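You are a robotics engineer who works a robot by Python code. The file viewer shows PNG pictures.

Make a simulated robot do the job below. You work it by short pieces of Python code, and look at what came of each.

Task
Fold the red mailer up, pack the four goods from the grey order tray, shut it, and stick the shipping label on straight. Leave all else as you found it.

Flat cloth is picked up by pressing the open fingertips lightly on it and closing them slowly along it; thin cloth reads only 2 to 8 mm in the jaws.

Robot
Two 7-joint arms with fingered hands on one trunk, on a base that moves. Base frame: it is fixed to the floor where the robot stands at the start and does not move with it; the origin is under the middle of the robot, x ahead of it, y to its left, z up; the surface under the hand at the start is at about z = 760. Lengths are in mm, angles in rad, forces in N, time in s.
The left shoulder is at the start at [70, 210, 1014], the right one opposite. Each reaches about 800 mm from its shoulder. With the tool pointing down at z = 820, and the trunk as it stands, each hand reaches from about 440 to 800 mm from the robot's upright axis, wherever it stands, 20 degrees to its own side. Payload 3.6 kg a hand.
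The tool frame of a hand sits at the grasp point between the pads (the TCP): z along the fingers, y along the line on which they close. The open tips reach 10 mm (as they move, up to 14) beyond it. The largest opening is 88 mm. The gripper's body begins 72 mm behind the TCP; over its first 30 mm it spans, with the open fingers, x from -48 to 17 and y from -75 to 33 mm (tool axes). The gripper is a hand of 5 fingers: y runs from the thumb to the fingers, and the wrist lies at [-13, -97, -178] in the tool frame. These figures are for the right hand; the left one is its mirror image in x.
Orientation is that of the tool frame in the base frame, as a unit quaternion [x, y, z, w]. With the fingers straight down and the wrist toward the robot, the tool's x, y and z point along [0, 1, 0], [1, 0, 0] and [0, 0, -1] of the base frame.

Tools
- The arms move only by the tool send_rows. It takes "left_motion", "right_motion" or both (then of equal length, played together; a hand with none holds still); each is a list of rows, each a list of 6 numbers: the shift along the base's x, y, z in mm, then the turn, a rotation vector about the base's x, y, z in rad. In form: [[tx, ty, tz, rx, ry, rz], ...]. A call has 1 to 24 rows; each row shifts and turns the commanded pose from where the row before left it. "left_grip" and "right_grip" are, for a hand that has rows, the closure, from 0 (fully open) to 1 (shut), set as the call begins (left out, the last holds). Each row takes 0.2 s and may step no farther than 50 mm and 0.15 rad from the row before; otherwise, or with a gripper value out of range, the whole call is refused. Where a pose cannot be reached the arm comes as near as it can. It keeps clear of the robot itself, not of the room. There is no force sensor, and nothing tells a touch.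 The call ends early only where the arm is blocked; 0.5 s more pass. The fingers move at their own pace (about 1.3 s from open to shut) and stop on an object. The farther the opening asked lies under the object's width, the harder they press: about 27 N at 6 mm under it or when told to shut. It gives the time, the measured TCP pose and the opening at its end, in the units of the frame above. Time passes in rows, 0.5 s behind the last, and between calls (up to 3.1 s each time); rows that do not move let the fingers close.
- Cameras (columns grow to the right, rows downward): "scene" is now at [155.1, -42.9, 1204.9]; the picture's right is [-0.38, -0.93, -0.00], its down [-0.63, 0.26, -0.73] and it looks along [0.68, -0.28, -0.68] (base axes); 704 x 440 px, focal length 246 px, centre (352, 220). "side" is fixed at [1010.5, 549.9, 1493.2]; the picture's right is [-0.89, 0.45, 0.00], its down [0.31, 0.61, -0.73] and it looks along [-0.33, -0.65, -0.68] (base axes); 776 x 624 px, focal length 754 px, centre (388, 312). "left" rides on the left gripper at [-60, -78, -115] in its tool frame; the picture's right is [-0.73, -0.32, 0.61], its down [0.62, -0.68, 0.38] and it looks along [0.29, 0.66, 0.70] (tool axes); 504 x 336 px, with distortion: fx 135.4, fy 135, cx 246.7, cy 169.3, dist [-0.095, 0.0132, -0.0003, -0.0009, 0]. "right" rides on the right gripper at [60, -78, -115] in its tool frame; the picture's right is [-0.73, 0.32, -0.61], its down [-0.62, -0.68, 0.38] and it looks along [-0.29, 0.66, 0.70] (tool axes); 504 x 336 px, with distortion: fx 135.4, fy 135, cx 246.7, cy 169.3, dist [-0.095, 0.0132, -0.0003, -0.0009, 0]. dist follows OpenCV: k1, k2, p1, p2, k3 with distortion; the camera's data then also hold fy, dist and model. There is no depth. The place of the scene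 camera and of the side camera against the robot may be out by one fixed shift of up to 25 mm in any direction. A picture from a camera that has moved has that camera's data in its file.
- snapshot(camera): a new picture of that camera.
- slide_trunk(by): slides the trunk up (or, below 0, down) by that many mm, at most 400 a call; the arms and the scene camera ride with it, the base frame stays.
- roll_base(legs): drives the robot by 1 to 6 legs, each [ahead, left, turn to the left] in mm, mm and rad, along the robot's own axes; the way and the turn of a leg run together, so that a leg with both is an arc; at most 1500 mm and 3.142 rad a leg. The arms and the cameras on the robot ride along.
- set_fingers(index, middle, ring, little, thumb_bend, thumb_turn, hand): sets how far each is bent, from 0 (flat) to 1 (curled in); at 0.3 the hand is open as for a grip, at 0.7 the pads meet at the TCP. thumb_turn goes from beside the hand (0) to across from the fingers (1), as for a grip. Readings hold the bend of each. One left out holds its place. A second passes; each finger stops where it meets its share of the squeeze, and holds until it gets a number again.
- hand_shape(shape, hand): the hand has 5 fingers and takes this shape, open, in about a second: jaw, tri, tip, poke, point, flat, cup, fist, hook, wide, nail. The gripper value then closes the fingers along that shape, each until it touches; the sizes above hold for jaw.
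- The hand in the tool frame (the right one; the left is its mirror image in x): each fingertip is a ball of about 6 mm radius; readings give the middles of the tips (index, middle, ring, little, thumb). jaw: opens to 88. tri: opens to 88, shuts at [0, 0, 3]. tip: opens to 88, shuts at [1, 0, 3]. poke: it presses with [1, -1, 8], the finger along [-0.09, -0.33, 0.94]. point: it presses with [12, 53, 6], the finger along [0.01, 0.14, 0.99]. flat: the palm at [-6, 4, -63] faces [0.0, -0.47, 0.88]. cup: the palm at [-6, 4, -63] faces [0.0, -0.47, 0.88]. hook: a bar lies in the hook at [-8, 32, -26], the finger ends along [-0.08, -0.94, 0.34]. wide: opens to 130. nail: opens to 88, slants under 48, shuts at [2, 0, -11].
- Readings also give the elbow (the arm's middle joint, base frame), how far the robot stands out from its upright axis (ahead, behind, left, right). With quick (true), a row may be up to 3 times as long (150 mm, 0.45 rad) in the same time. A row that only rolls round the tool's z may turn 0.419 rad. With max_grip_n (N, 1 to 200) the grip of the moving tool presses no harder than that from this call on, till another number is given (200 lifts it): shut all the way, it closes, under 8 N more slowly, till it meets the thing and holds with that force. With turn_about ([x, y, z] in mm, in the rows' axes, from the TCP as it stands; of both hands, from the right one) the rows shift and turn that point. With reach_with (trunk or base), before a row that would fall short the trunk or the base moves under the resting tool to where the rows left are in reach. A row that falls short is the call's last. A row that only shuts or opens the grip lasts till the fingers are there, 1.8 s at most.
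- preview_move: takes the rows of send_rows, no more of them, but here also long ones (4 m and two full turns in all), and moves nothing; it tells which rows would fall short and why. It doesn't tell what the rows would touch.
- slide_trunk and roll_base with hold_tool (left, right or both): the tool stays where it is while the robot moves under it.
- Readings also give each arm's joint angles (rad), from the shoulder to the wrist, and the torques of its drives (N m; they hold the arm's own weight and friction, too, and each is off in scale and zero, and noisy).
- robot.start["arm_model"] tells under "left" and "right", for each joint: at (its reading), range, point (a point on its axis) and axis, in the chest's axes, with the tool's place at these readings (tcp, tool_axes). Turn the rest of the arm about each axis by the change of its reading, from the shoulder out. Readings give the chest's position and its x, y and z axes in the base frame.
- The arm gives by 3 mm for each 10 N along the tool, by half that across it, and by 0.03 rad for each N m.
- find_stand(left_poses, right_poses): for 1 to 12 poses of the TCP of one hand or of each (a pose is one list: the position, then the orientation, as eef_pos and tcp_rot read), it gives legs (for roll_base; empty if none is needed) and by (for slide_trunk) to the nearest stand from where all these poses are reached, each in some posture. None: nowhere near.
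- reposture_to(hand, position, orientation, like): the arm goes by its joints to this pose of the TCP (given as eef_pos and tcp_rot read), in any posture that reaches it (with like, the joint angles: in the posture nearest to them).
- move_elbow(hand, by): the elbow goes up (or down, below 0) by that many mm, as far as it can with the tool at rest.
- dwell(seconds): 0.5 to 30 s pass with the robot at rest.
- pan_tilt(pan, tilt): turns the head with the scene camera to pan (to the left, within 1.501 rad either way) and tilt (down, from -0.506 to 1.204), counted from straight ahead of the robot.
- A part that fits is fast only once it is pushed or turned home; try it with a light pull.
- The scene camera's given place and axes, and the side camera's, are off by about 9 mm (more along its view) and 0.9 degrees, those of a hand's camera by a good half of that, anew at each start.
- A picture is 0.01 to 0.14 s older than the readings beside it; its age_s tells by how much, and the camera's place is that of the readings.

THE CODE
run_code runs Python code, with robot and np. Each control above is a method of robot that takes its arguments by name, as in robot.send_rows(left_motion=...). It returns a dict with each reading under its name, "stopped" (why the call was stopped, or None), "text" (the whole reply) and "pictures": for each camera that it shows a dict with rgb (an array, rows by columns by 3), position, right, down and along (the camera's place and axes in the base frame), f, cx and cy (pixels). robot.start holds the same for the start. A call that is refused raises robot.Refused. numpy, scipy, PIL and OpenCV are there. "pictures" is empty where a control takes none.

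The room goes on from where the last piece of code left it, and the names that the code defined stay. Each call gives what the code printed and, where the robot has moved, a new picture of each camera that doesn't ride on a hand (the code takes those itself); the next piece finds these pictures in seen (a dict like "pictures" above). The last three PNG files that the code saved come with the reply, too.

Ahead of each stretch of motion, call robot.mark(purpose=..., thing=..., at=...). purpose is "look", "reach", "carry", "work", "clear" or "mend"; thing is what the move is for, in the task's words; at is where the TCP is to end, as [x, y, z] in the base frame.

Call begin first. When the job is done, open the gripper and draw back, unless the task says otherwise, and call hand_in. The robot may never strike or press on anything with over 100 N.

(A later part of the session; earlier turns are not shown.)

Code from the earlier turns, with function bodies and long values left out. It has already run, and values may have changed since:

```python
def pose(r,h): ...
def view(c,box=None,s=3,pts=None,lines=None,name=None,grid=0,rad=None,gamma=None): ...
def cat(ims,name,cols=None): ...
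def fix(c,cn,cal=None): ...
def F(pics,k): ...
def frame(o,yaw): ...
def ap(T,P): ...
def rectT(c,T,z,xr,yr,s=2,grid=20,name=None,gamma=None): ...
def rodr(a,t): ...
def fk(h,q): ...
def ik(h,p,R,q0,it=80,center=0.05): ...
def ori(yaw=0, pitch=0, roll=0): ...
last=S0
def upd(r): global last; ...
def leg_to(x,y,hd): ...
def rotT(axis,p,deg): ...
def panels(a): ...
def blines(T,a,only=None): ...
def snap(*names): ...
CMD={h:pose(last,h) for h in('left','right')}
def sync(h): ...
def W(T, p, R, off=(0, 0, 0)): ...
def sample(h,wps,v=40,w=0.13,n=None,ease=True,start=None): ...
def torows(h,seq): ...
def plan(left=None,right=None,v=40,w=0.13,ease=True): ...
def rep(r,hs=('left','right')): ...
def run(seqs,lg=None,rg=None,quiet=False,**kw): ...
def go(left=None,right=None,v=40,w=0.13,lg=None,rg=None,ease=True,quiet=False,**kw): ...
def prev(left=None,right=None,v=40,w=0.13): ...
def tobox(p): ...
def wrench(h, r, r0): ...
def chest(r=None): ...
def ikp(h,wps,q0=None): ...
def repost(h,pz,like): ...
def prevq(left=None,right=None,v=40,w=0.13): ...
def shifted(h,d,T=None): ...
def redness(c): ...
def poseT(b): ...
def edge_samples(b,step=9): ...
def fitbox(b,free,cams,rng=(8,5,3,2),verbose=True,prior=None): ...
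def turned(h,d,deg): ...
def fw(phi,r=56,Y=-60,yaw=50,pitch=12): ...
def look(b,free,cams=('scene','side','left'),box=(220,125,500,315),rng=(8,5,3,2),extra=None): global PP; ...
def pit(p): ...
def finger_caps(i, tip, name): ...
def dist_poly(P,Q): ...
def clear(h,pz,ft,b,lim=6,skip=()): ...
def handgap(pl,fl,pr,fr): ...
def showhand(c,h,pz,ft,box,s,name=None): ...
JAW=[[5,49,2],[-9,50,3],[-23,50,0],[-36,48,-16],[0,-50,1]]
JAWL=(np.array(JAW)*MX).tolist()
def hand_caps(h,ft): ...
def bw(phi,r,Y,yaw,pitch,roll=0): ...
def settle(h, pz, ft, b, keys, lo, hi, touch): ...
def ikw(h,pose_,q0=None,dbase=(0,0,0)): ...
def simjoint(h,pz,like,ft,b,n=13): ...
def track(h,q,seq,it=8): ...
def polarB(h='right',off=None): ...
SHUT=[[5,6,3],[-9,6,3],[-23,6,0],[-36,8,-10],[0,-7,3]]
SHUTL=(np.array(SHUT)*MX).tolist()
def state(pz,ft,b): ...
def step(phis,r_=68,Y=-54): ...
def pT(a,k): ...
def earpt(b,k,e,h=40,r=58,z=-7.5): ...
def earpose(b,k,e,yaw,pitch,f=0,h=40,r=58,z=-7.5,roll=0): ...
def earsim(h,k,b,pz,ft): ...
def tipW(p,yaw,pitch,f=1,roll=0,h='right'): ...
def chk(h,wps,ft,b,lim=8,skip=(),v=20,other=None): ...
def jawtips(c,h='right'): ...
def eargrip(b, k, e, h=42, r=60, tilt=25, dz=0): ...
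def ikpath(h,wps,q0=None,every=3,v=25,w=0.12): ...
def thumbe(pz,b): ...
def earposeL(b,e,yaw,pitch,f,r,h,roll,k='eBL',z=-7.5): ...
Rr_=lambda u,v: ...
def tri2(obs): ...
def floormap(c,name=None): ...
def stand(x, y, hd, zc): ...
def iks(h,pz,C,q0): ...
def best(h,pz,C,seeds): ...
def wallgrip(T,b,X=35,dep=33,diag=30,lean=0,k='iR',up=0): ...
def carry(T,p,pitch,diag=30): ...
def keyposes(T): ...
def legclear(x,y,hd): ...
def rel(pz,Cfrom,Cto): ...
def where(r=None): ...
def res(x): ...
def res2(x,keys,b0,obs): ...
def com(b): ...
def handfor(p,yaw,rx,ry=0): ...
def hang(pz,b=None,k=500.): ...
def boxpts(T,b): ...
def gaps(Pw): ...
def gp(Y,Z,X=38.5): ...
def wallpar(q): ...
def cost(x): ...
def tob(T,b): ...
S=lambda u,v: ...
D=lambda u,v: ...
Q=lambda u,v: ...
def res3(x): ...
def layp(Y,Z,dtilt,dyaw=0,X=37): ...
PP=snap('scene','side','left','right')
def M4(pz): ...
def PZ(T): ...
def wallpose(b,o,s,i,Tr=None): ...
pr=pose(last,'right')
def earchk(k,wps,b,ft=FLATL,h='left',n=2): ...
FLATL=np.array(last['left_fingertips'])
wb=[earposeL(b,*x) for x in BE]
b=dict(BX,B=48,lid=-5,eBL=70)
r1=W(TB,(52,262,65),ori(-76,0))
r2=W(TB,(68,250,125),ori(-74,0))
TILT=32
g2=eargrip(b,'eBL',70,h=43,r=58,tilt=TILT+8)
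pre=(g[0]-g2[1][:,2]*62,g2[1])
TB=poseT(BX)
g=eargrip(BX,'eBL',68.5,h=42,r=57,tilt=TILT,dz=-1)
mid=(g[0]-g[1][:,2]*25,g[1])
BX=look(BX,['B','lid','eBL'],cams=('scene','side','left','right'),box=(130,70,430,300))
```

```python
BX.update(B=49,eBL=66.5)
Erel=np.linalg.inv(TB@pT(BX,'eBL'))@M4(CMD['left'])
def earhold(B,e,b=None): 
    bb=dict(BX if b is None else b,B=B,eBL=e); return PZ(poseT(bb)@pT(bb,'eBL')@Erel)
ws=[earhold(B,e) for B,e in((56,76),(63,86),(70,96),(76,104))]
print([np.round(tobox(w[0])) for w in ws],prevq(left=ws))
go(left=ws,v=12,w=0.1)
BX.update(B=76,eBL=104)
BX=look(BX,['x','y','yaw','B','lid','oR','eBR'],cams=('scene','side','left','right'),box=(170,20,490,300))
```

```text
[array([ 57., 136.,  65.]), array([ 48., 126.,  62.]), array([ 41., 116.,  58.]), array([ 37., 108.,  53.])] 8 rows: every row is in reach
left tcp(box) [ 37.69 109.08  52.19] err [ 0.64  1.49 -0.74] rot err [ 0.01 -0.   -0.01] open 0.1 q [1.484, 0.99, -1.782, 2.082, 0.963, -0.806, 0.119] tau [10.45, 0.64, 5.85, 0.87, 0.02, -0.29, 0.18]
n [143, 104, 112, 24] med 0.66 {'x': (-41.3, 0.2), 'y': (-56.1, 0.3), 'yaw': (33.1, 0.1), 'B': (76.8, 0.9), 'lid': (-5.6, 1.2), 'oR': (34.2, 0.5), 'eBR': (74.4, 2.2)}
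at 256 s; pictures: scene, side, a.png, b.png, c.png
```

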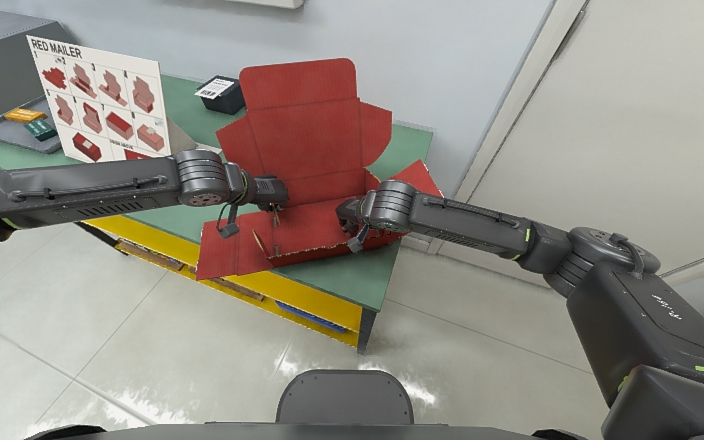

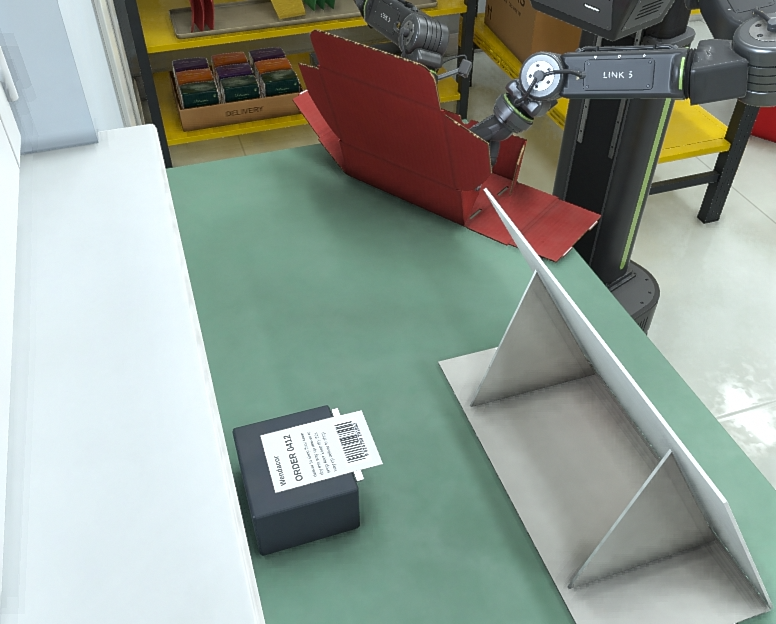

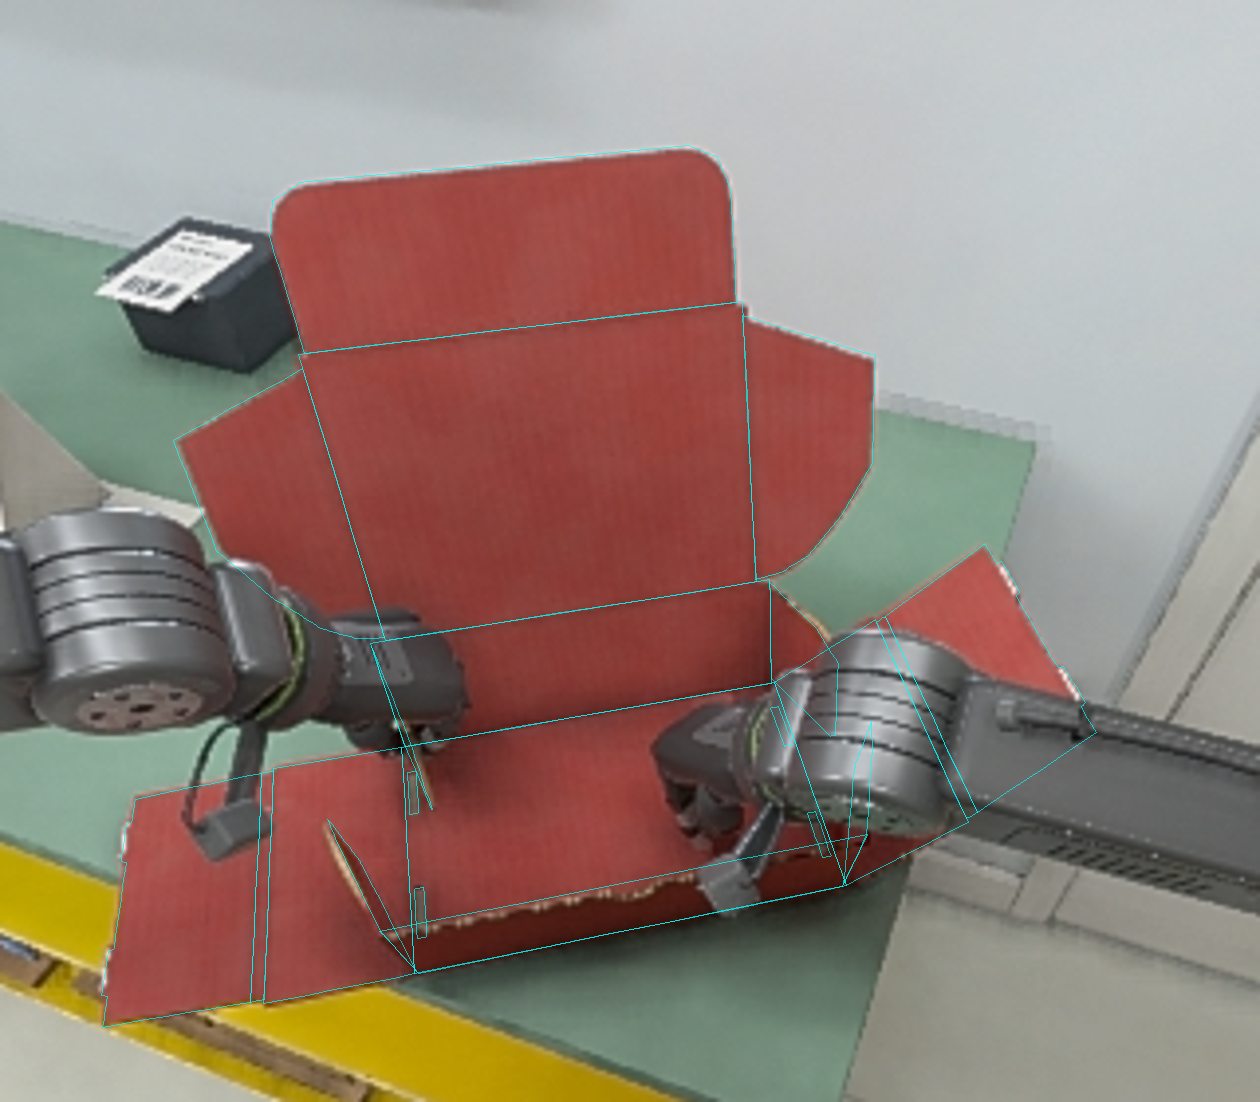

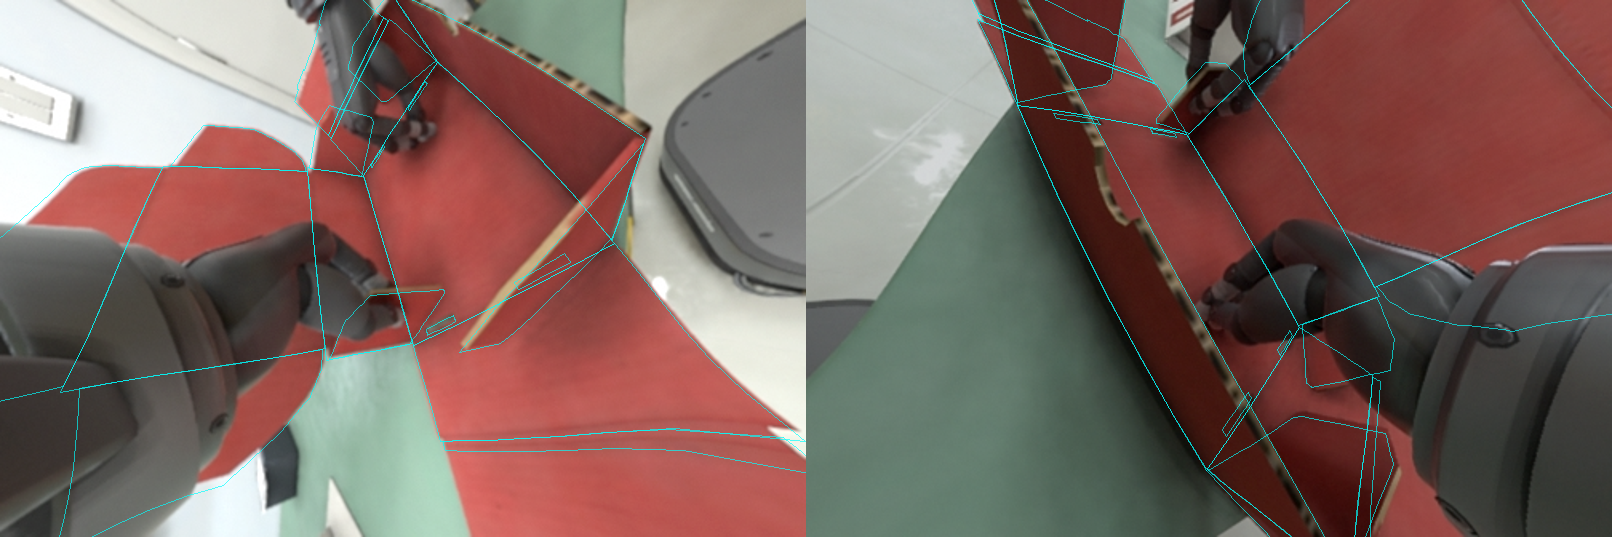

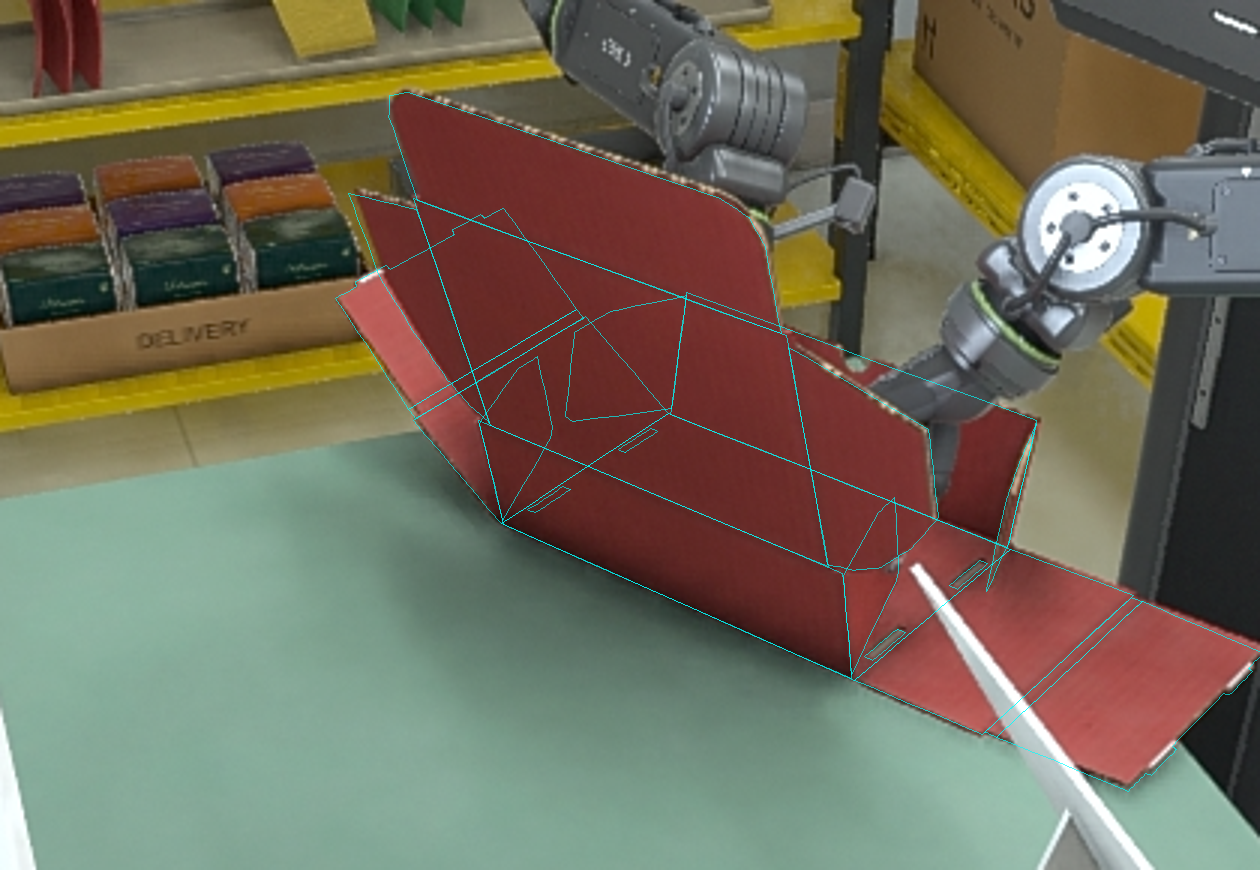

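```python
BX.update(x=-41.3,y=-56.4,yaw=32.8,B=76.5,lid=-5.6); TB=poseT(BX)
pl=pose(last,'left')
def jt(p,pitch,yaw=90,roll=0,ft=JAW,f=1): return W(TB,p,ori(yaw,pitch,roll),ft[f])
def wallsim(h,n,b,pz,ft,bend=lambda o:(3+(o-34)*.1,3+(o-34)*.1)):
    N,P,Rr=hand_caps(h,ft); Pb=tobox(pz[0]+P@pz[1].T)
    for o in np.arange(130,0,-1.):
        s,i=bend(o); bb=dict(b,**{'o'+n:o,'s'+n:s,'i'+n:i}); Q=panels(bb)
        for k in('i'+n,'o'+n):
            Qk=Q[k][[0,1,10,11]] if k[0]=='i' else Q[k]
            d=dist_poly(Pb,Qk)-Rr-1.2
            if d.min()<0:
                j=d.argmin(); q=ap(np.linalg.inv(pT(bb,k)),Pb[j]); return o,k,str(N[j]),np.round(q).tolist()
    return None
X0=2
ra=[W(TB,(-33,-55,70),ori(32,0)),W(TB,(-25,-130,140),ori(55,10)),W(TB,(-12,-270,150),ori(80,32))]
st=[jt((X0,-292,108),46),jt((X0,-248,72),48)]
pu=[jt((X0,-212,108),35),jt((X0,-167,132),16),jt((X0,-123,138),4)]
for pz in sample('right',ra+st,25,ease=False): print(np.round(tobox(pz[0])),np.round(tobox(pz[0]+pz[1]@JAW[1])),clear('right',pz,JAW,BX,lim=20),'|',clear('right',pz,SHUT,BX,lim=20))
ps=[]
for a,c in zip(st[-1:]+pu,pu): ps+=sample('right',[c],n=2,ease=False,start=a)
for pz in ps: print(np.round(tobox(pz[0])),wallsim('right','R',BX,pz,JAW),clear('right',pz,JAW,BX,lim=25,skip=('oR','sR','iR')))
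q=ikpath('right',ra+st+pu,every=3); print(prevq(right=ra+st+pu))
```

```text
[-34. -52.  27.] [ 14. -35.  24.] base:middle 17 | F:thumb 1 | bench:middle 18 | base:thumb 16 | bench:thumb 18
[-33. -54.  52.] [ 14. -36.  49.] F:thumb 6 | 
[-33. -60.  74.] [ 14. -40.  72.] F:thumb 12 | 
[-31. -78.  91.] [ 14. -53.  91.] F:thumb 20 | eFR:thumb 17 | 
[-29. -95. 108.] [ 13. -67. 109.] eFR:thumb 17 | 
[ -27. -113.  124.] [ 12. -81. 128.]  | 
[ -25. -132.  140.] [ 11. -96. 146.]  | 
[ -23. -156.  142.] [  10. -118.  151.]  | 
[ -20. -180.  144.] [   9. -141.  156.]  | 
[ -18. -205.  145.] [   8. -164.  161.] iR:thumb 17 | 
[ -16. -229.  147.] [   7. -187.  166.]  | 
[ -14. -253.  149.] [   6. -211.  171.]  | 
[ -12. -275.  144.] [   4. -233.  169.]  | 
[ -10. -290.  125.] [   4. -249.  152.]  | 
[  -9. -305.  105.] [   3. -265.  135.]  | 
[  -8. -320.   86.] [   2. -282.  118.]  | 
[  -7. -322.   68.] [   2. -285.  102.]  | 
[  -7. -303.   52.] [   2. -266.   87.] iR:middle 13 | 
[  -7. -284.   37.] [   2. -248.   72.] iR:middle 10 | 
[  -7. -269.   59.] (np.float64(41.0), 'iR', 'middle', [1.0, -288.0, -7.0]) 
[  -7. -255.   82.] (np.float64(50.0), 'iR', 'middle', [2.0, -263.0, -6.0]) 
[  -7. -235.  101.] (np.float64(60.0), 'iR', 'middle', [2.0, -261.0, -5.0]) 
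[  -7. -216.  121.] (np.float64(70.0), 'iR', 'middle', [2.0, -263.0, -7.0]) 
[  -7. -194.  129.] (np.float64(79.0), 'iR', 'middle', [2.0, -261.0, -7.0]) 
[  -7. -173.  138.] (np.float64(87.0), 'iR', 'middle', [2.0, -263.0, -7.0]) 
0 [-34. -52.  27.] ep  0 mg 0.41 [ 1.23  0.63 -1.57  2.01  0.79 -1.    0.79] elb [-254. -365.  235.]
3 [-31. -77.  91.] ep  0 mg 0.46 [ 1.34  0.76 -1.5   2.05  1.09 -0.92  0.48] elb [-274. -393.  270.]
6 [ -25. -131.  140.] ep  0 mg 0.54 [ 1.26  0.92 -1.28  1.95  1.61 -0.88 -0.26] elb [-317. -421.  270.]
9 [ -18. -203.  145.] ep  0 mg 0.32 [ 1.    0.95 -0.94  1.65  2.08 -1.09 -0.97] elb [-343. -424.  234.]
12 [ -12. -274.  145.] ep  0 mg 0.00 [ 1.21  0.92 -1.23  1.17  2.58 -1.41 -1.56] elb [-319. -420.  260.]
13 [ -10. -289.  126.] ep  8 mg 0.00 [ 1.38  0.91 -1.63  1.08  2.86 -1.41 -1.78] elb [-310. -419.  283.]
14 [  -9. -304.  107.] ep 23 mg 0.00 [ 1.3   0.92 -1.57  1.08  2.86 -1.41 -1.83] elb [-316. -420.  269.]
15 [  -8. -319.   87.] ep 38 mg 0.00 [ 1.23  0.93 -1.52  1.07  2.86 -1.41 -1.88] elb [-322. -420.  256.]
16 [  -7. -323.   69.] ep 48 mg 0.00 [ 1.17  0.92 -1.49  1.06  2.86 -1.41 -1.91] elb [-324. -418.  245.]
17 [  -7. -304.   54.] ep 44 mg 0.00 [ 1.13  0.88 -1.47  1.04  2.86 -1.41 -1.93] elb [-317. -411.  234.]
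18 [  -7. -285.   38.] ep 40 mg 0.00 [ 1.09  0.84 -1.46  1.02  2.86 -1.41 -1.96] elb [-311. -404.  223.]
19 [  -7. -272.   55.] ep 27 mg 0.00 [ 1.2   0.83 -1.56  1.03  2.86 -1.41 -1.93] elb [-300. -403.  241.]
20 [  -7. -258.   76.] ep 14 mg 0.00 [ 1.32  0.81 -1.68  1.04  2.86 -1.41 -1.9 ] elb [-288. -402.  264.]
21 [  -7. -245.   92.] ep  1 mg 0.00 [ 1.45  0.77 -1.81  1.04  2.86 -1.41 -1.86] elb [-274. -396.  288.]
24 [  -7. -196.  129.] ep  0 mg 0.11 [ 1.41  0.79 -1.43  1.39  2.25 -1.31 -1.32] elb [-277. -399.  290.]
25 [  -7. -173.  138.] ep  0 mg 0.15 [ 1.5   0.75 -1.51  1.47  2.17 -1.26 -1.19] elb [-266. -392.  309.]
21 rows: right hand would fall short: row 11, 12, 13 (row 11: joint 5, 6 at its end (1 is at the shoulder); short by 6.0 mm and 0.017 rad; another posture of the arm reaches the last pose; with reach_with the
at 256 s; pictures: scene, side
```

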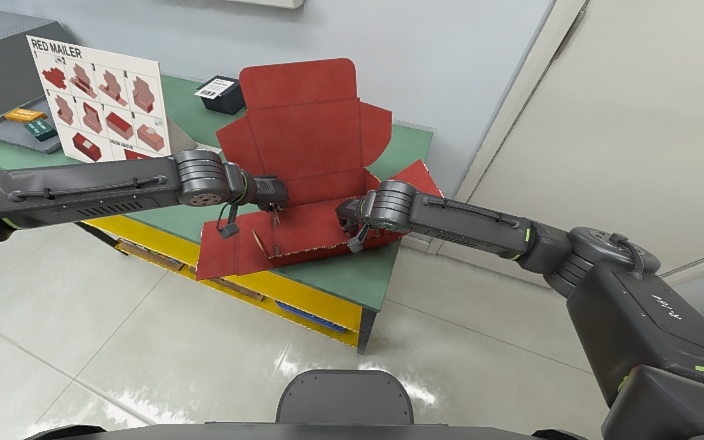

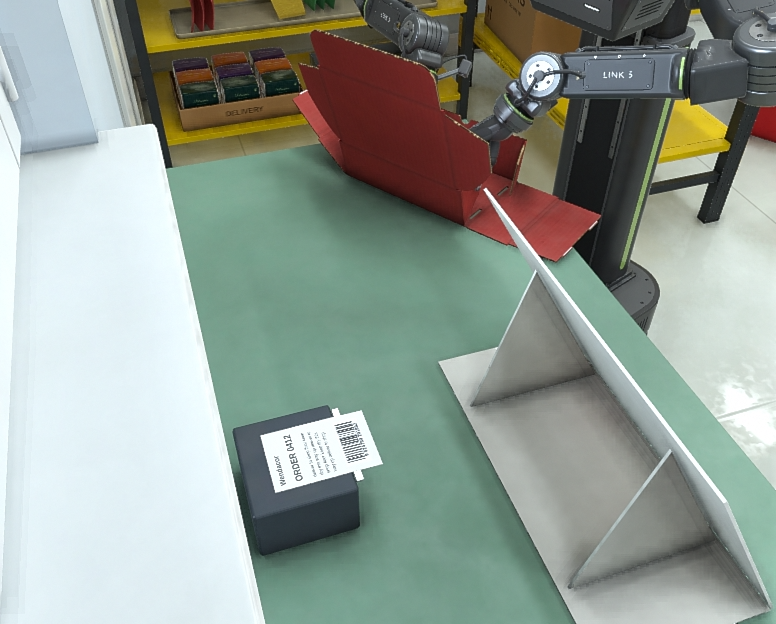

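```python
X0=-22
for yaw,pitch,roll in((50,35,0),(50,45,0),(60,35,0),(60,45,0),(45,35,20),(60,35,-15),(70,40,-25),(80,45,-35),(55,25,10),(40,30,25)):
    s0=jt((X0,-288,104),pitch,yaw,roll,f=0); s1=jt((X0,-247,70),pitch,yaw,roll,f=0)
    q0=ikw('right',s0,[1.0,.95,-.94,1.65,2.08,-1.09,-.97]); q1=ikw('right',s1,q0[0])
    print(yaw,pitch,roll,f'mg {q0[3]:.2f} {q1[3]:.2f}',q1[0],clear('right',s0,JAW,BX,lim=20),'|',clear('right',s1,JAW,BX,lim=20),wallsim('right','R',BX,s1,JAW))
```

```text
50 35 0 mg 0.32 0.39 [ 0.21  0.82 -0.18  1.62  1.97 -1.02 -1.24]  | iR:index 3 (np.float64(34.0), 'iR', 'index', [-39.0, -294.0, -6.0])
50 45 0 mg 0.25 0.31 [ 0.16  0.68 -0.07  1.52  2.06 -1.1  -1.41]  | iR:index 8 (np.float64(32.0), 'iR', 'index', [-38.0, -288.0, -6.0])
60 35 0 mg 0.16 0.24 [ 0.41  0.86 -0.39  1.43  2.14 -1.17 -1.41]  | iR:index 5 (np.float64(33.0), 'iR', 'index', [-33.0, -290.0, -6.0])
60 45 0 mg 0.09 0.16 [ 0.36  0.75 -0.28  1.32  2.22 -1.25 -1.54]  | iR:index 10 (np.float64(32.0), 'iR', 'index', [-35.0, -290.0, -8.0])
45 35 20 mg 0.30 0.37 [ 0.2   0.81 -0.18  1.59  2.01 -1.05 -0.93]  | iR:index 7 (np.float64(33.0), 'iR', 'index', [-32.0, -291.0, -8.0])
60 35 -15 mg 0.23 0.31 [ 0.31  0.84 -0.27  1.52  2.06 -1.11 -1.6 ]  | iR:index 3 (np.float64(34.0), 'iR', 'index', [-42.0, -292.0, -7.0])
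70 40 -25 mg 0.04 0.12 [ 0.48  0.8  -0.41  1.28  2.24 -1.3  -1.97]  | iR:middle 4 (np.float64(34.0), 'iR', 'middle', [-23.0, -290.0, -8.0])
80 45 -35 mg 0.00 0.00 [ 0.98  0.87 -1.29  0.98  2.86 -1.41 -2.53]  | iR:ring 2 (np.float64(34.0), 'iR', 'ring', [-1.0, -279.0, -5.0])
55 25 10 mg 0.22 0.31 [ 0.52  0.97 -0.56  1.51  2.08 -1.11 -1.09]  | iR:index 2 (np.float64(34.0), 'iR', 'index', [-29.0, -290.0, -6.0])
40 30 25 mg 0.34 0.41 [ 0.2   0.86 -0.21  1.65  1.95 -1.   -0.74]  | iR:index 6 (np.float64(33.0), 'iR', 'index', [-30.0, -291.0, -7.0])
at 256 s; pictures: none, as the robot has not moved
```

```python
ra1=[W(TB,(-30,-53,60),ori(30,0)),W(TB,(-28,-80,112),ori(36,4))]
ra2=[W(TB,(-35,-190,150),ori(48,20,6)),jt((-22,-283,150),32,52,12,f=0)]
st=[jt((-22,-290,100),38,52,15,f=0),jt((-22,-249,68),38,52,15,f=0)]
pu=[jt((-24,-212,106),30,60,8,f=0),jt((-26,-167,131),16,74,-2,f=0),jt((-28,-124,137),4,86,-10,f=0)]
for pz in sample('right',ra1,25,ease=False): print(np.round(tobox(pz[0])),clear('right',pz,SHUT,BX,lim=20))
for pz in sample('right',ra2+st,25,ease=False,start=ra1[-1]): print(np.round(tobox(pz[0])),np.round(tobox(pz[0]+pz[1]@JAW[1])),clear('right',pz,JAW,BX,lim=20))
ps=[]
for a,c in zip(st[-1:]+pu,pu): ps+=sample('right',[c],n=3,ease=False,start=a)
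for pz in ps: print(np.round(tobox(pz[0])),wallsim('right','R',BX,pz,JAW),clear('right',pz,JAW,dict(BX,B=92),lim=25,skip=('oR','sR','iR')))
q=ikpath('right',ra1+ra2+st+pu,every=3); print(prevq(right=ra1+ra2+st+pu))
```

```text
[-33. -51.  26.] base:thumb 15 | bench:thumb 17
[-31. -52.  49.] 
[-30. -59.  71.] 
[-29. -69.  91.] 
[-28. -80. 112.] 
[ -29. -102.  120.] [ 15. -78. 123.] 
[ -31. -124.  127.] [ 13. -99. 133.] 
[ -32. -146.  135.] [  10. -120.  143.] 
[ -34. -169.  143.] [   8. -141.  153.] 
[ -35. -191.  150.] [   5. -162.  163.] 
[ -38. -214.  145.] [   2. -185.  160.] iR:thumb 17
[ -40. -237.  141.] [  -1. -209.  157.] iR:thumb 17
[ -42. -260.  136.] [  -3. -232.  154.] 
[ -45. -283.  132.] [  -6. -256.  151.] 
[ -47. -306.  127.] [  -9. -279.  148.] 
[ -48. -317.  113.] [ -10. -292.  135.] 
[ -48. -319.   90.] [ -10. -295.  113.] 
[ -49. -316.   68.] [ -11. -293.   93.] 
[ -49. -297.   54.] [ -11. -275.   79.] iR:index 16
[ -49. -279.   39.] [ -11. -256.   64.] iR:index 11
[ -47. -269.   54.] (np.float64(38.0), 'iR', 'index', [-31.0, -289.0, -8.0]) 
[ -46. -260.   68.] (np.float64(44.0), 'iR', 'index', [-31.0, -288.0, -8.0]) 
[ -44. -251.   83.] (np.float64(50.0), 'iR', 'index', [-30.0, -282.0, -8.0]) 
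[ -41. -238.   95.] (np.float64(57.0), 'iR', 'index', [-24.0, -260.0, -7.0]) 
[ -37. -226.  107.] (np.float64(64.0), 'iR', 'index', [-25.0, -260.0, -7.0]) 
[ -34. -214.  120.] (np.float64(70.0), 'iR', 'index', [-26.0, -262.0, -7.0]) 
[ -31. -201.  125.] (np.float64(76.0), 'iR', 'index', [-27.0, -261.0, -7.0]) 
[ -29. -187.  131.] (np.float64(81.0), 'iR', 'index', [-27.0, -261.0, -6.0]) 
[ -26. -173.  136.] (np.float64(87.0), 'iR', 'index', [-28.0, -262.0, -7.0]) 
0 [-32. -51.  28.] ep  0 mg 0.41 [ 1.23  0.63 -1.58  2.01  0.79 -1.01  0.8 ] elb [-253. -364.  236.]
3 [-29. -72.  97.] ep  0 mg 0.44 [ 1.39  0.74 -1.55  2.07  1.02 -0.95  0.63] elb [-266. -389.  281.]
6 [ -31. -134.  131.] ep  0 mg 0.45 [ 1.21  0.98 -1.27  2.06  1.36 -0.81  0.13] elb [-335. -429.  264.]
9 [ -37. -205.  147.] ep  0 mg 0.56 [ 0.83  1.08 -0.81  1.92  1.83 -0.86 -0.49] elb [-390. -438.  230.]
12 [ -44. -277.  133.] ep  0 mg 0.35 [ 0.52  1.03 -0.42  1.69  2.05 -1.06 -0.84] elb [-416. -429.  193.]
15 [ -48. -319.   92.] ep  0 mg 0.22 [ 0.4   0.94 -0.29  1.45  2.19 -1.19 -1.09] elb [-419. -412.  163.]
18 [ -48. -278.   40.] ep  0 mg 0.28 [ 0.29  0.81 -0.26  1.47  2.11 -1.14 -1.14] elb [-423. -386.  125.]
21 [ -41. -240.   93.] ep  0 mg 0.31 [ 0.67  0.98 -0.67  1.62  2.1  -1.11 -1.09] elb [-386. -422.  192.]
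24 [ -32. -204.  124.] ep  0 mg 0.31 [ 1.15  0.98 -1.16  1.69  2.06 -1.11 -1.1 ] elb [-339. -429.  257.]
26 [ -26. -173.  136.] ep  0 mg 0.32 [ 1.38  0.91 -1.38  1.75  1.98 -1.09 -1.08] elb [-308. -420.  291.]
21 rows: every row is in reach
at 256 s; pictures: scene, side
```

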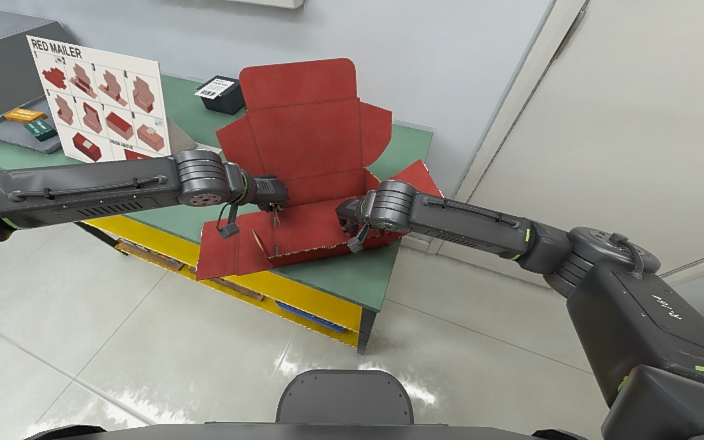

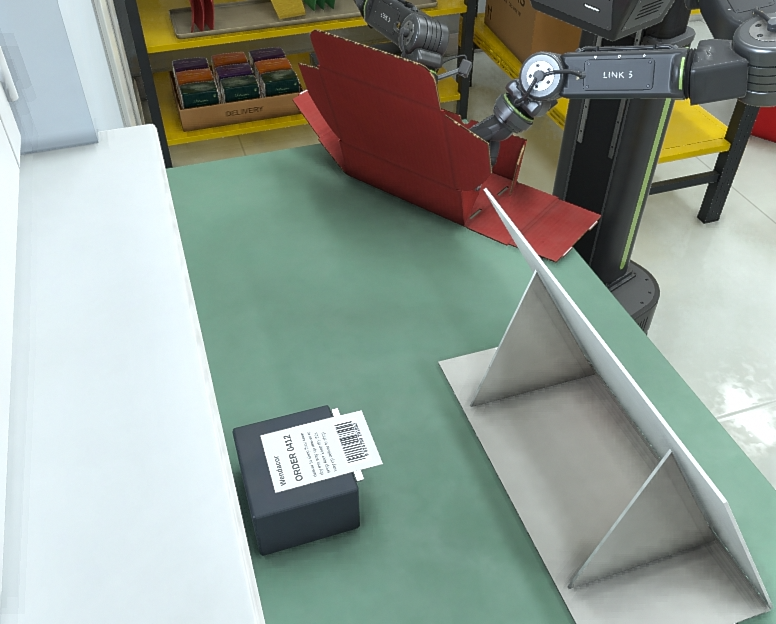

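```python
robot.mark(purpose='reach',thing='right side wall of the red mailer',at=[float(x) for x in st[1][0]])
go(right=ra1,v=35,quiet=True)
go(right=ra2+st[:1],v=40,rg=0.0)
rep(last,['left'])
BX=look(BX,['x','y','yaw','B','lid','oR','iR','eBR','F'],cams=('scene','side','left','right'),box=(170,20,520,300))
```

```text
right tcp(box) [ -48.43 -322.61   72.49] err [ 0.12 -2.8   1.4 ] rot err [ 0.   -0.    0.01] open 80.4 q [0.541, 1.096, -0.688, 1.405, 2.553, -1.049, -1.337] tau [9.27, 9.91, 5.26, 1.78, 0.62, 0.13, 0.1]
left tcp(box) [ 39.38 107.09  51.89] err [ 2.01 -0.11 -1.04] rot err [ 0. -0.  0.] open 0.1 q [1.48, 0.99, -1.78, 2.084, 0.956, -0.806, 0.127] tau [11.09, -0.22, 6.76, 0.91, -0.19, 0.25, -0.07]
n [154, 111, 126, 117] med 0.68 {'x': (-38.5, 0.3), 'y': (-52.4, 0.3), 'yaw': (36.3, 0.1), 'B': (77.9, 0.9), 'lid': (-6.0, 1.2), 'oR': (37.2, 0.8), 'iR': (-10.8, 2.0), 'eBR': (74.5, 2.3), 'F': (80.5, 0.2)}
at 260 s; pictures: scene, side, a.png, b.png, c.png
```

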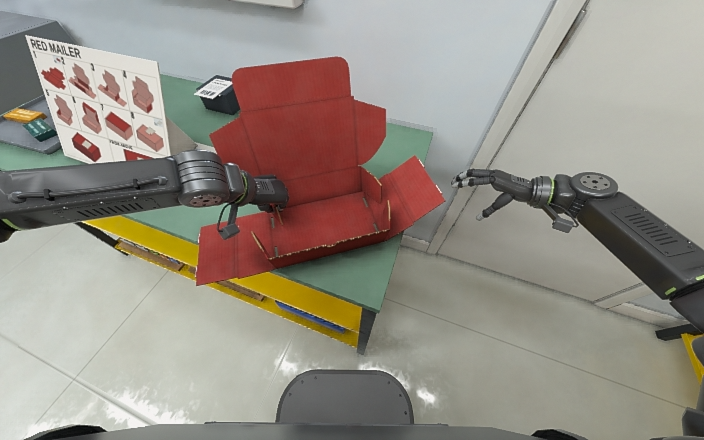

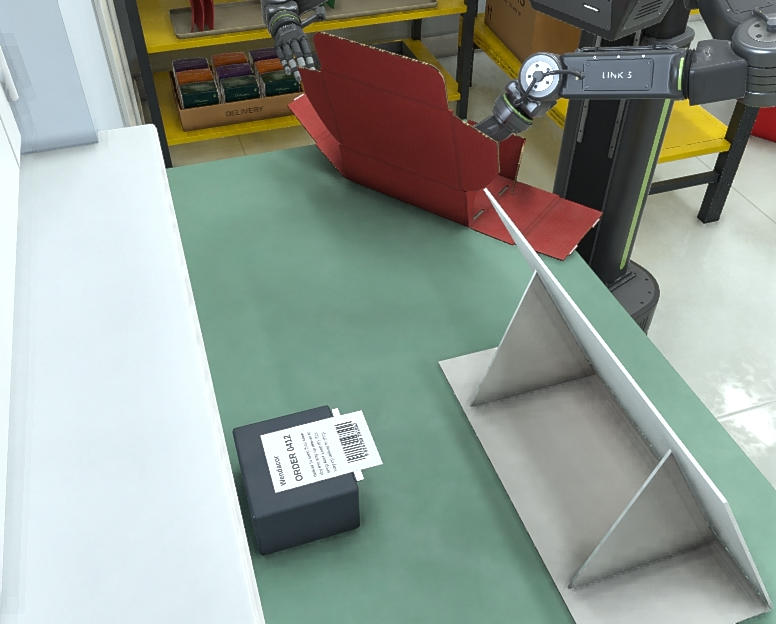

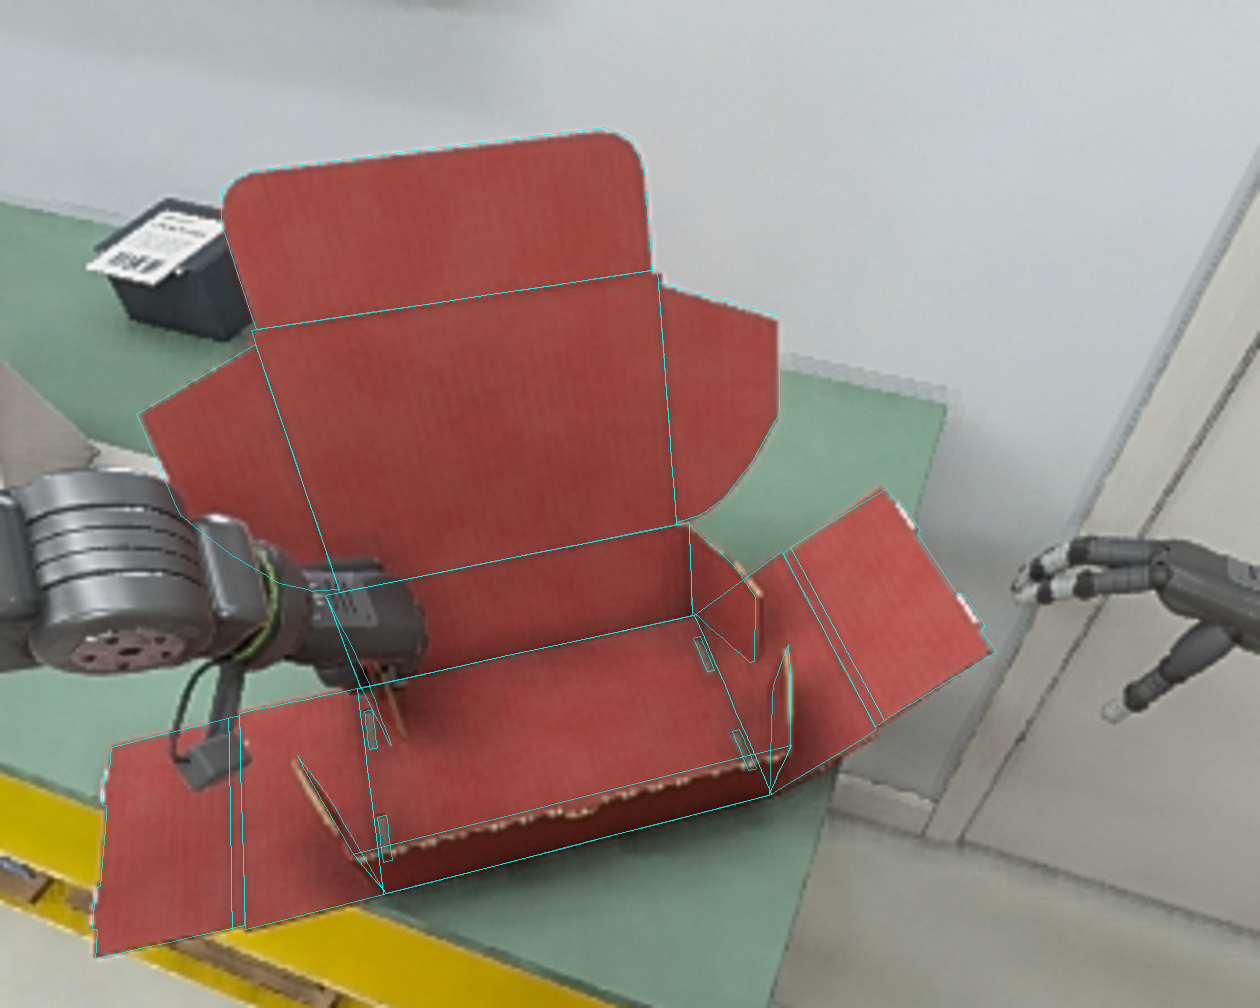

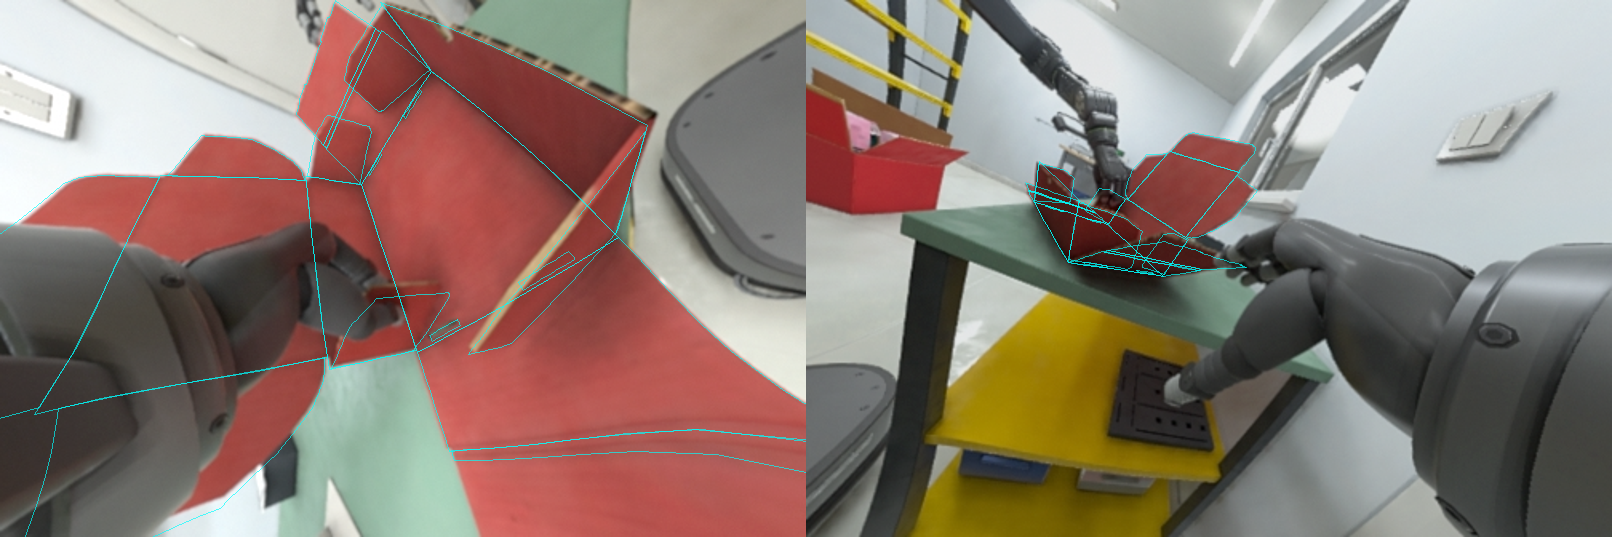

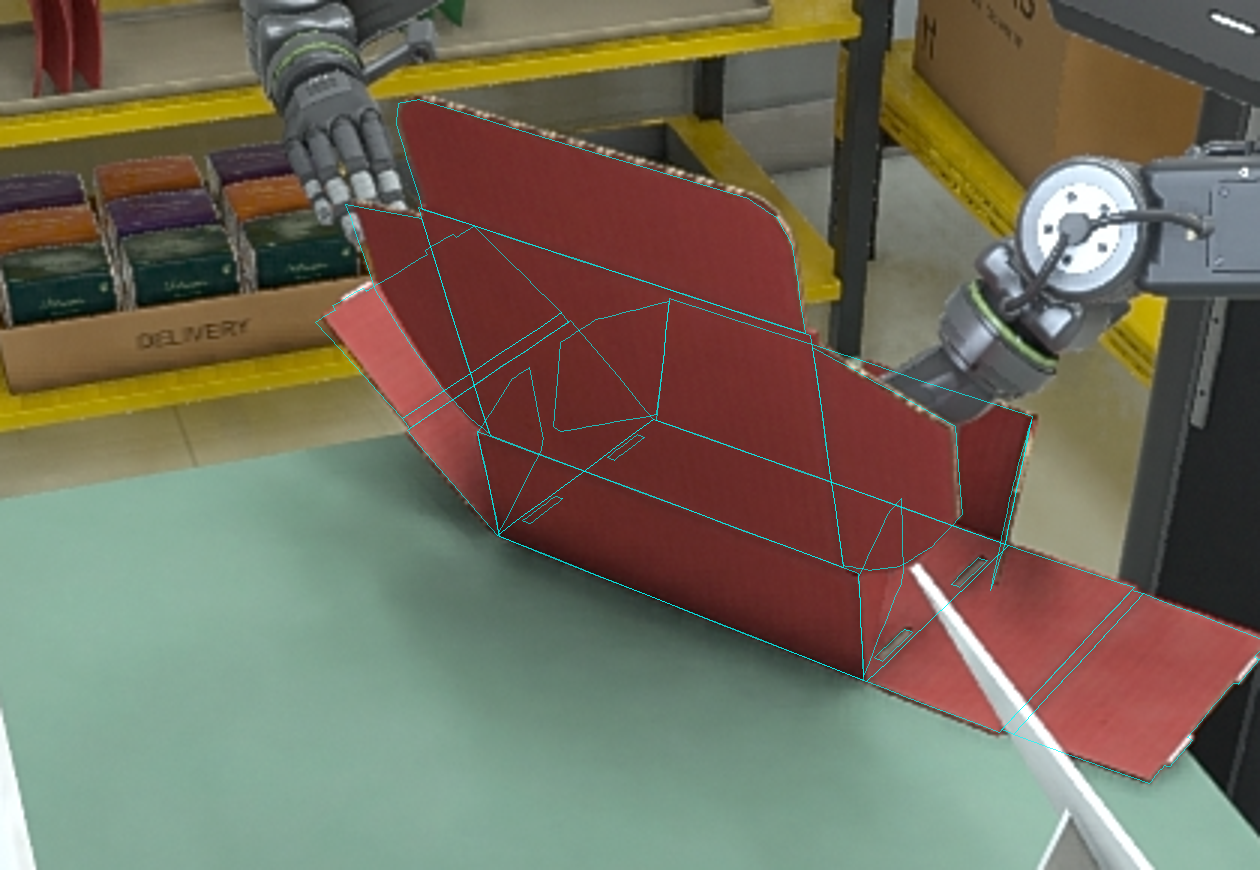

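```python
cams=[F(PP,k) for k in('scene','side','left','right')]
b=fitbox(dict(BX,eBL=112),['x','y','yaw','z','rx','ry','B','lid','oR','iR','eBL','F','eFR','eFL'],cams,rng=(5,3,2))
print(np.round(np.linalg.inv(poseT(b)@pT(b,'eBL'))@M4(pose(last,'left')),2)); print(np.round(Erel,2))
L=blines(poseT(b),b); cat([view(F(PP,'left'),(150,0,480,300),3.5,lines=L,gamma=.8)],'a.png')
```

```text
n [153, 114, 127, 121] med 0.52 {'x': (-38.1, 0.3), 'y': (-52.4, 0.3), 'yaw': (36.4, 0.1), 'z': (-2.6, 0.4), 'rx': (0.4, 0.1), 'ry': (-0.5, 0.3), 'B': (76.7, 0.9), 'lid': (-4.9, 1.3), 'oR': (39.1, 0.8), 'iR': (-10.6, 1.8), 'eBL': (114.7, 2.4), 'F': (80.0, 0.2), 'eFR': (67.4, 14.5), 'eFL': (69.7, 0.8)}
[[  0.54  -0.02  -0.84 124.23]
 [ -0.82   0.22  -0.53 177.59]
 [  0.19   0.98   0.1   -3.57]
 [  0.     0.     0.     1.  ]]
[[  0.55  -0.01  -0.83 122.11]
 [ -0.83  -0.04  -0.55 180.99]
 [ -0.02   1.    -0.03   1.42]
 [  0.     0.     0.     1.  ]]
at 260 s; pictures: a.png
```

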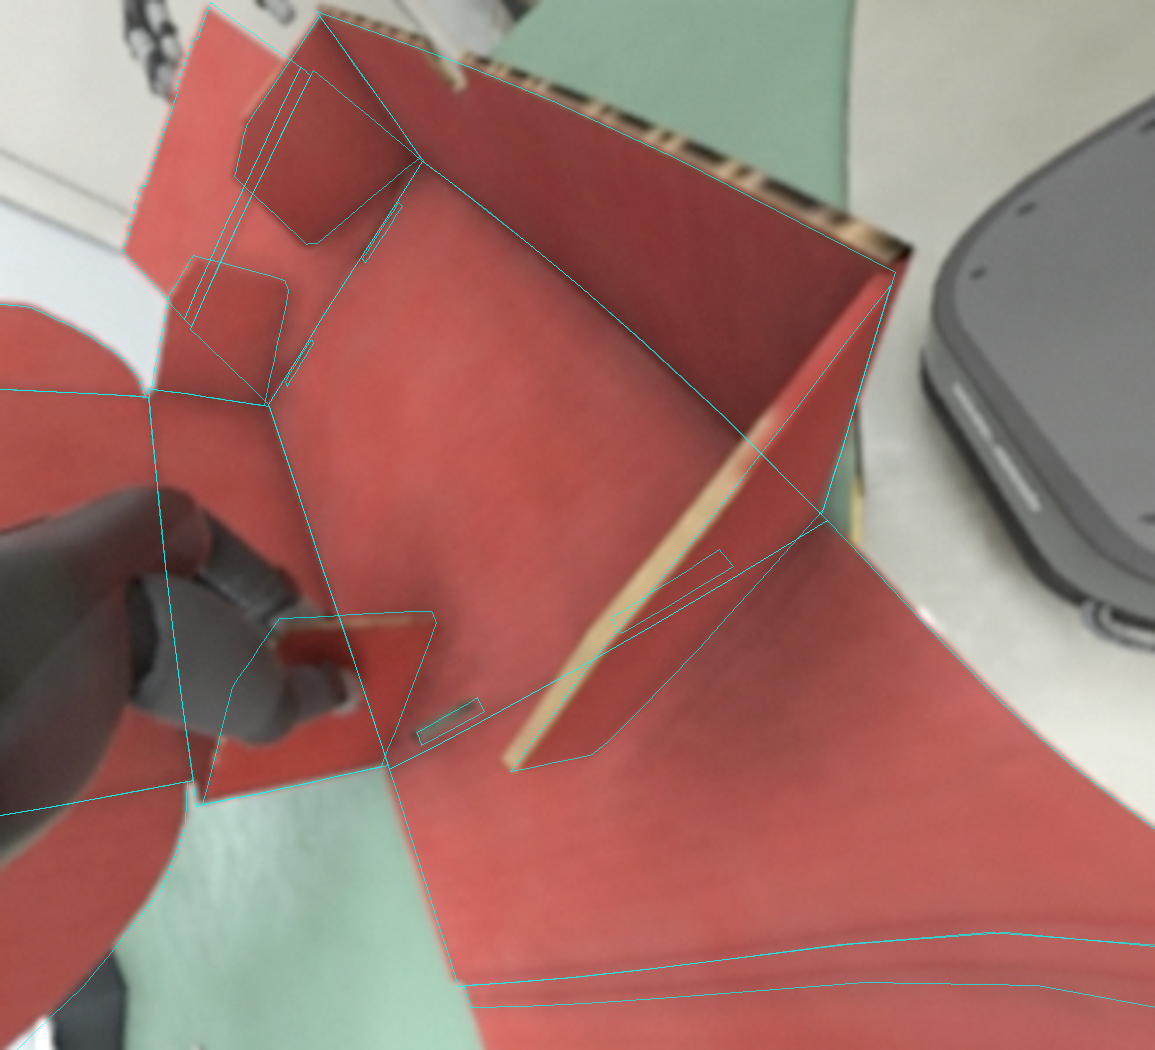

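```python
BX.update(x=-38.4,y=-52.4,yaw=36.3,B=77,lid=-5,oR=37,sR=0,iR=-2,eBL=111,F=80,eFR=67,eFL=70); TB=poseT(BX)
st2=jt((-22,-252,64),38,50,15,f=0)
pu=[jt((-24,-214,104),30,58,8,f=0),jt((-26,-169,130),16,72,-2,f=0),jt((-28,-128,137),4,85,-10,f=0)]
for pz in sample('right',[st2],15,ease=False): print(np.round(tobox(pz[0])),clear('right',pz,JAW,BX,lim=20))
print(prevq(right=[st2]+pu))
robot.mark(purpose='work',thing='right side wall of the red mailer',at=[float(x) for x in pu[-1][0]])
go(right=[st2]+pu,v=22,w=0.11)
rep(last,['left'])
BX.update(oR=84,sR=6,iR=6,eBR=88,eFR=88)
BX=look(BX,['x','y','yaw','B','lid','oR','iR','F'],cams=('scene','side','left','right'),box=(170,20,520,300))
```

```text
[ -67. -309.   62.] iR:index 16
[ -61. -299.   53.] iR:index 12
[ -55. -290.   44.] iR:index 10
[ -50. -281.   35.] iR:index 8
10 rows: every row is in reach
right tcp(box) [ -27.31 -179.28  136.79] err [-0.19 -2.    0.32] rot err [-0.  0.  0.] open 80.0 q [1.264, 0.84, -1.182, 1.665, 1.918, -1.239, -1.119] tau [11.65, 3.2, 5.71, 1.09, 0.58, 0.46, 0.04]
left tcp(box) [ 41.19 103.29  51.99] err [ 2.05  0.08 -0.94] rot err [ 0. -0.  0.] open 0.1 q [1.487, 0.993, -1.778, 2.091, 0.962, -0.813, 0.126] tau [10.13, 0.36, 6.51, 0.94, -0.15, 0.31, -0.01]
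n [141, 108, 99, 72] med 0.67 {'x': (-41.2, 0.3), 'y': (-53.2, 0.3), 'yaw': (34.5, 0.1), 'B': (79.3, 0.9), 'lid': (-8.1, 1.2), 'oR': (75.6, 0.5), 'iR': (30.2, 1.0), 'F': (74.8, 0.3)}
at 266 s; pictures: scene, side, a.png, b.png, c.png
```

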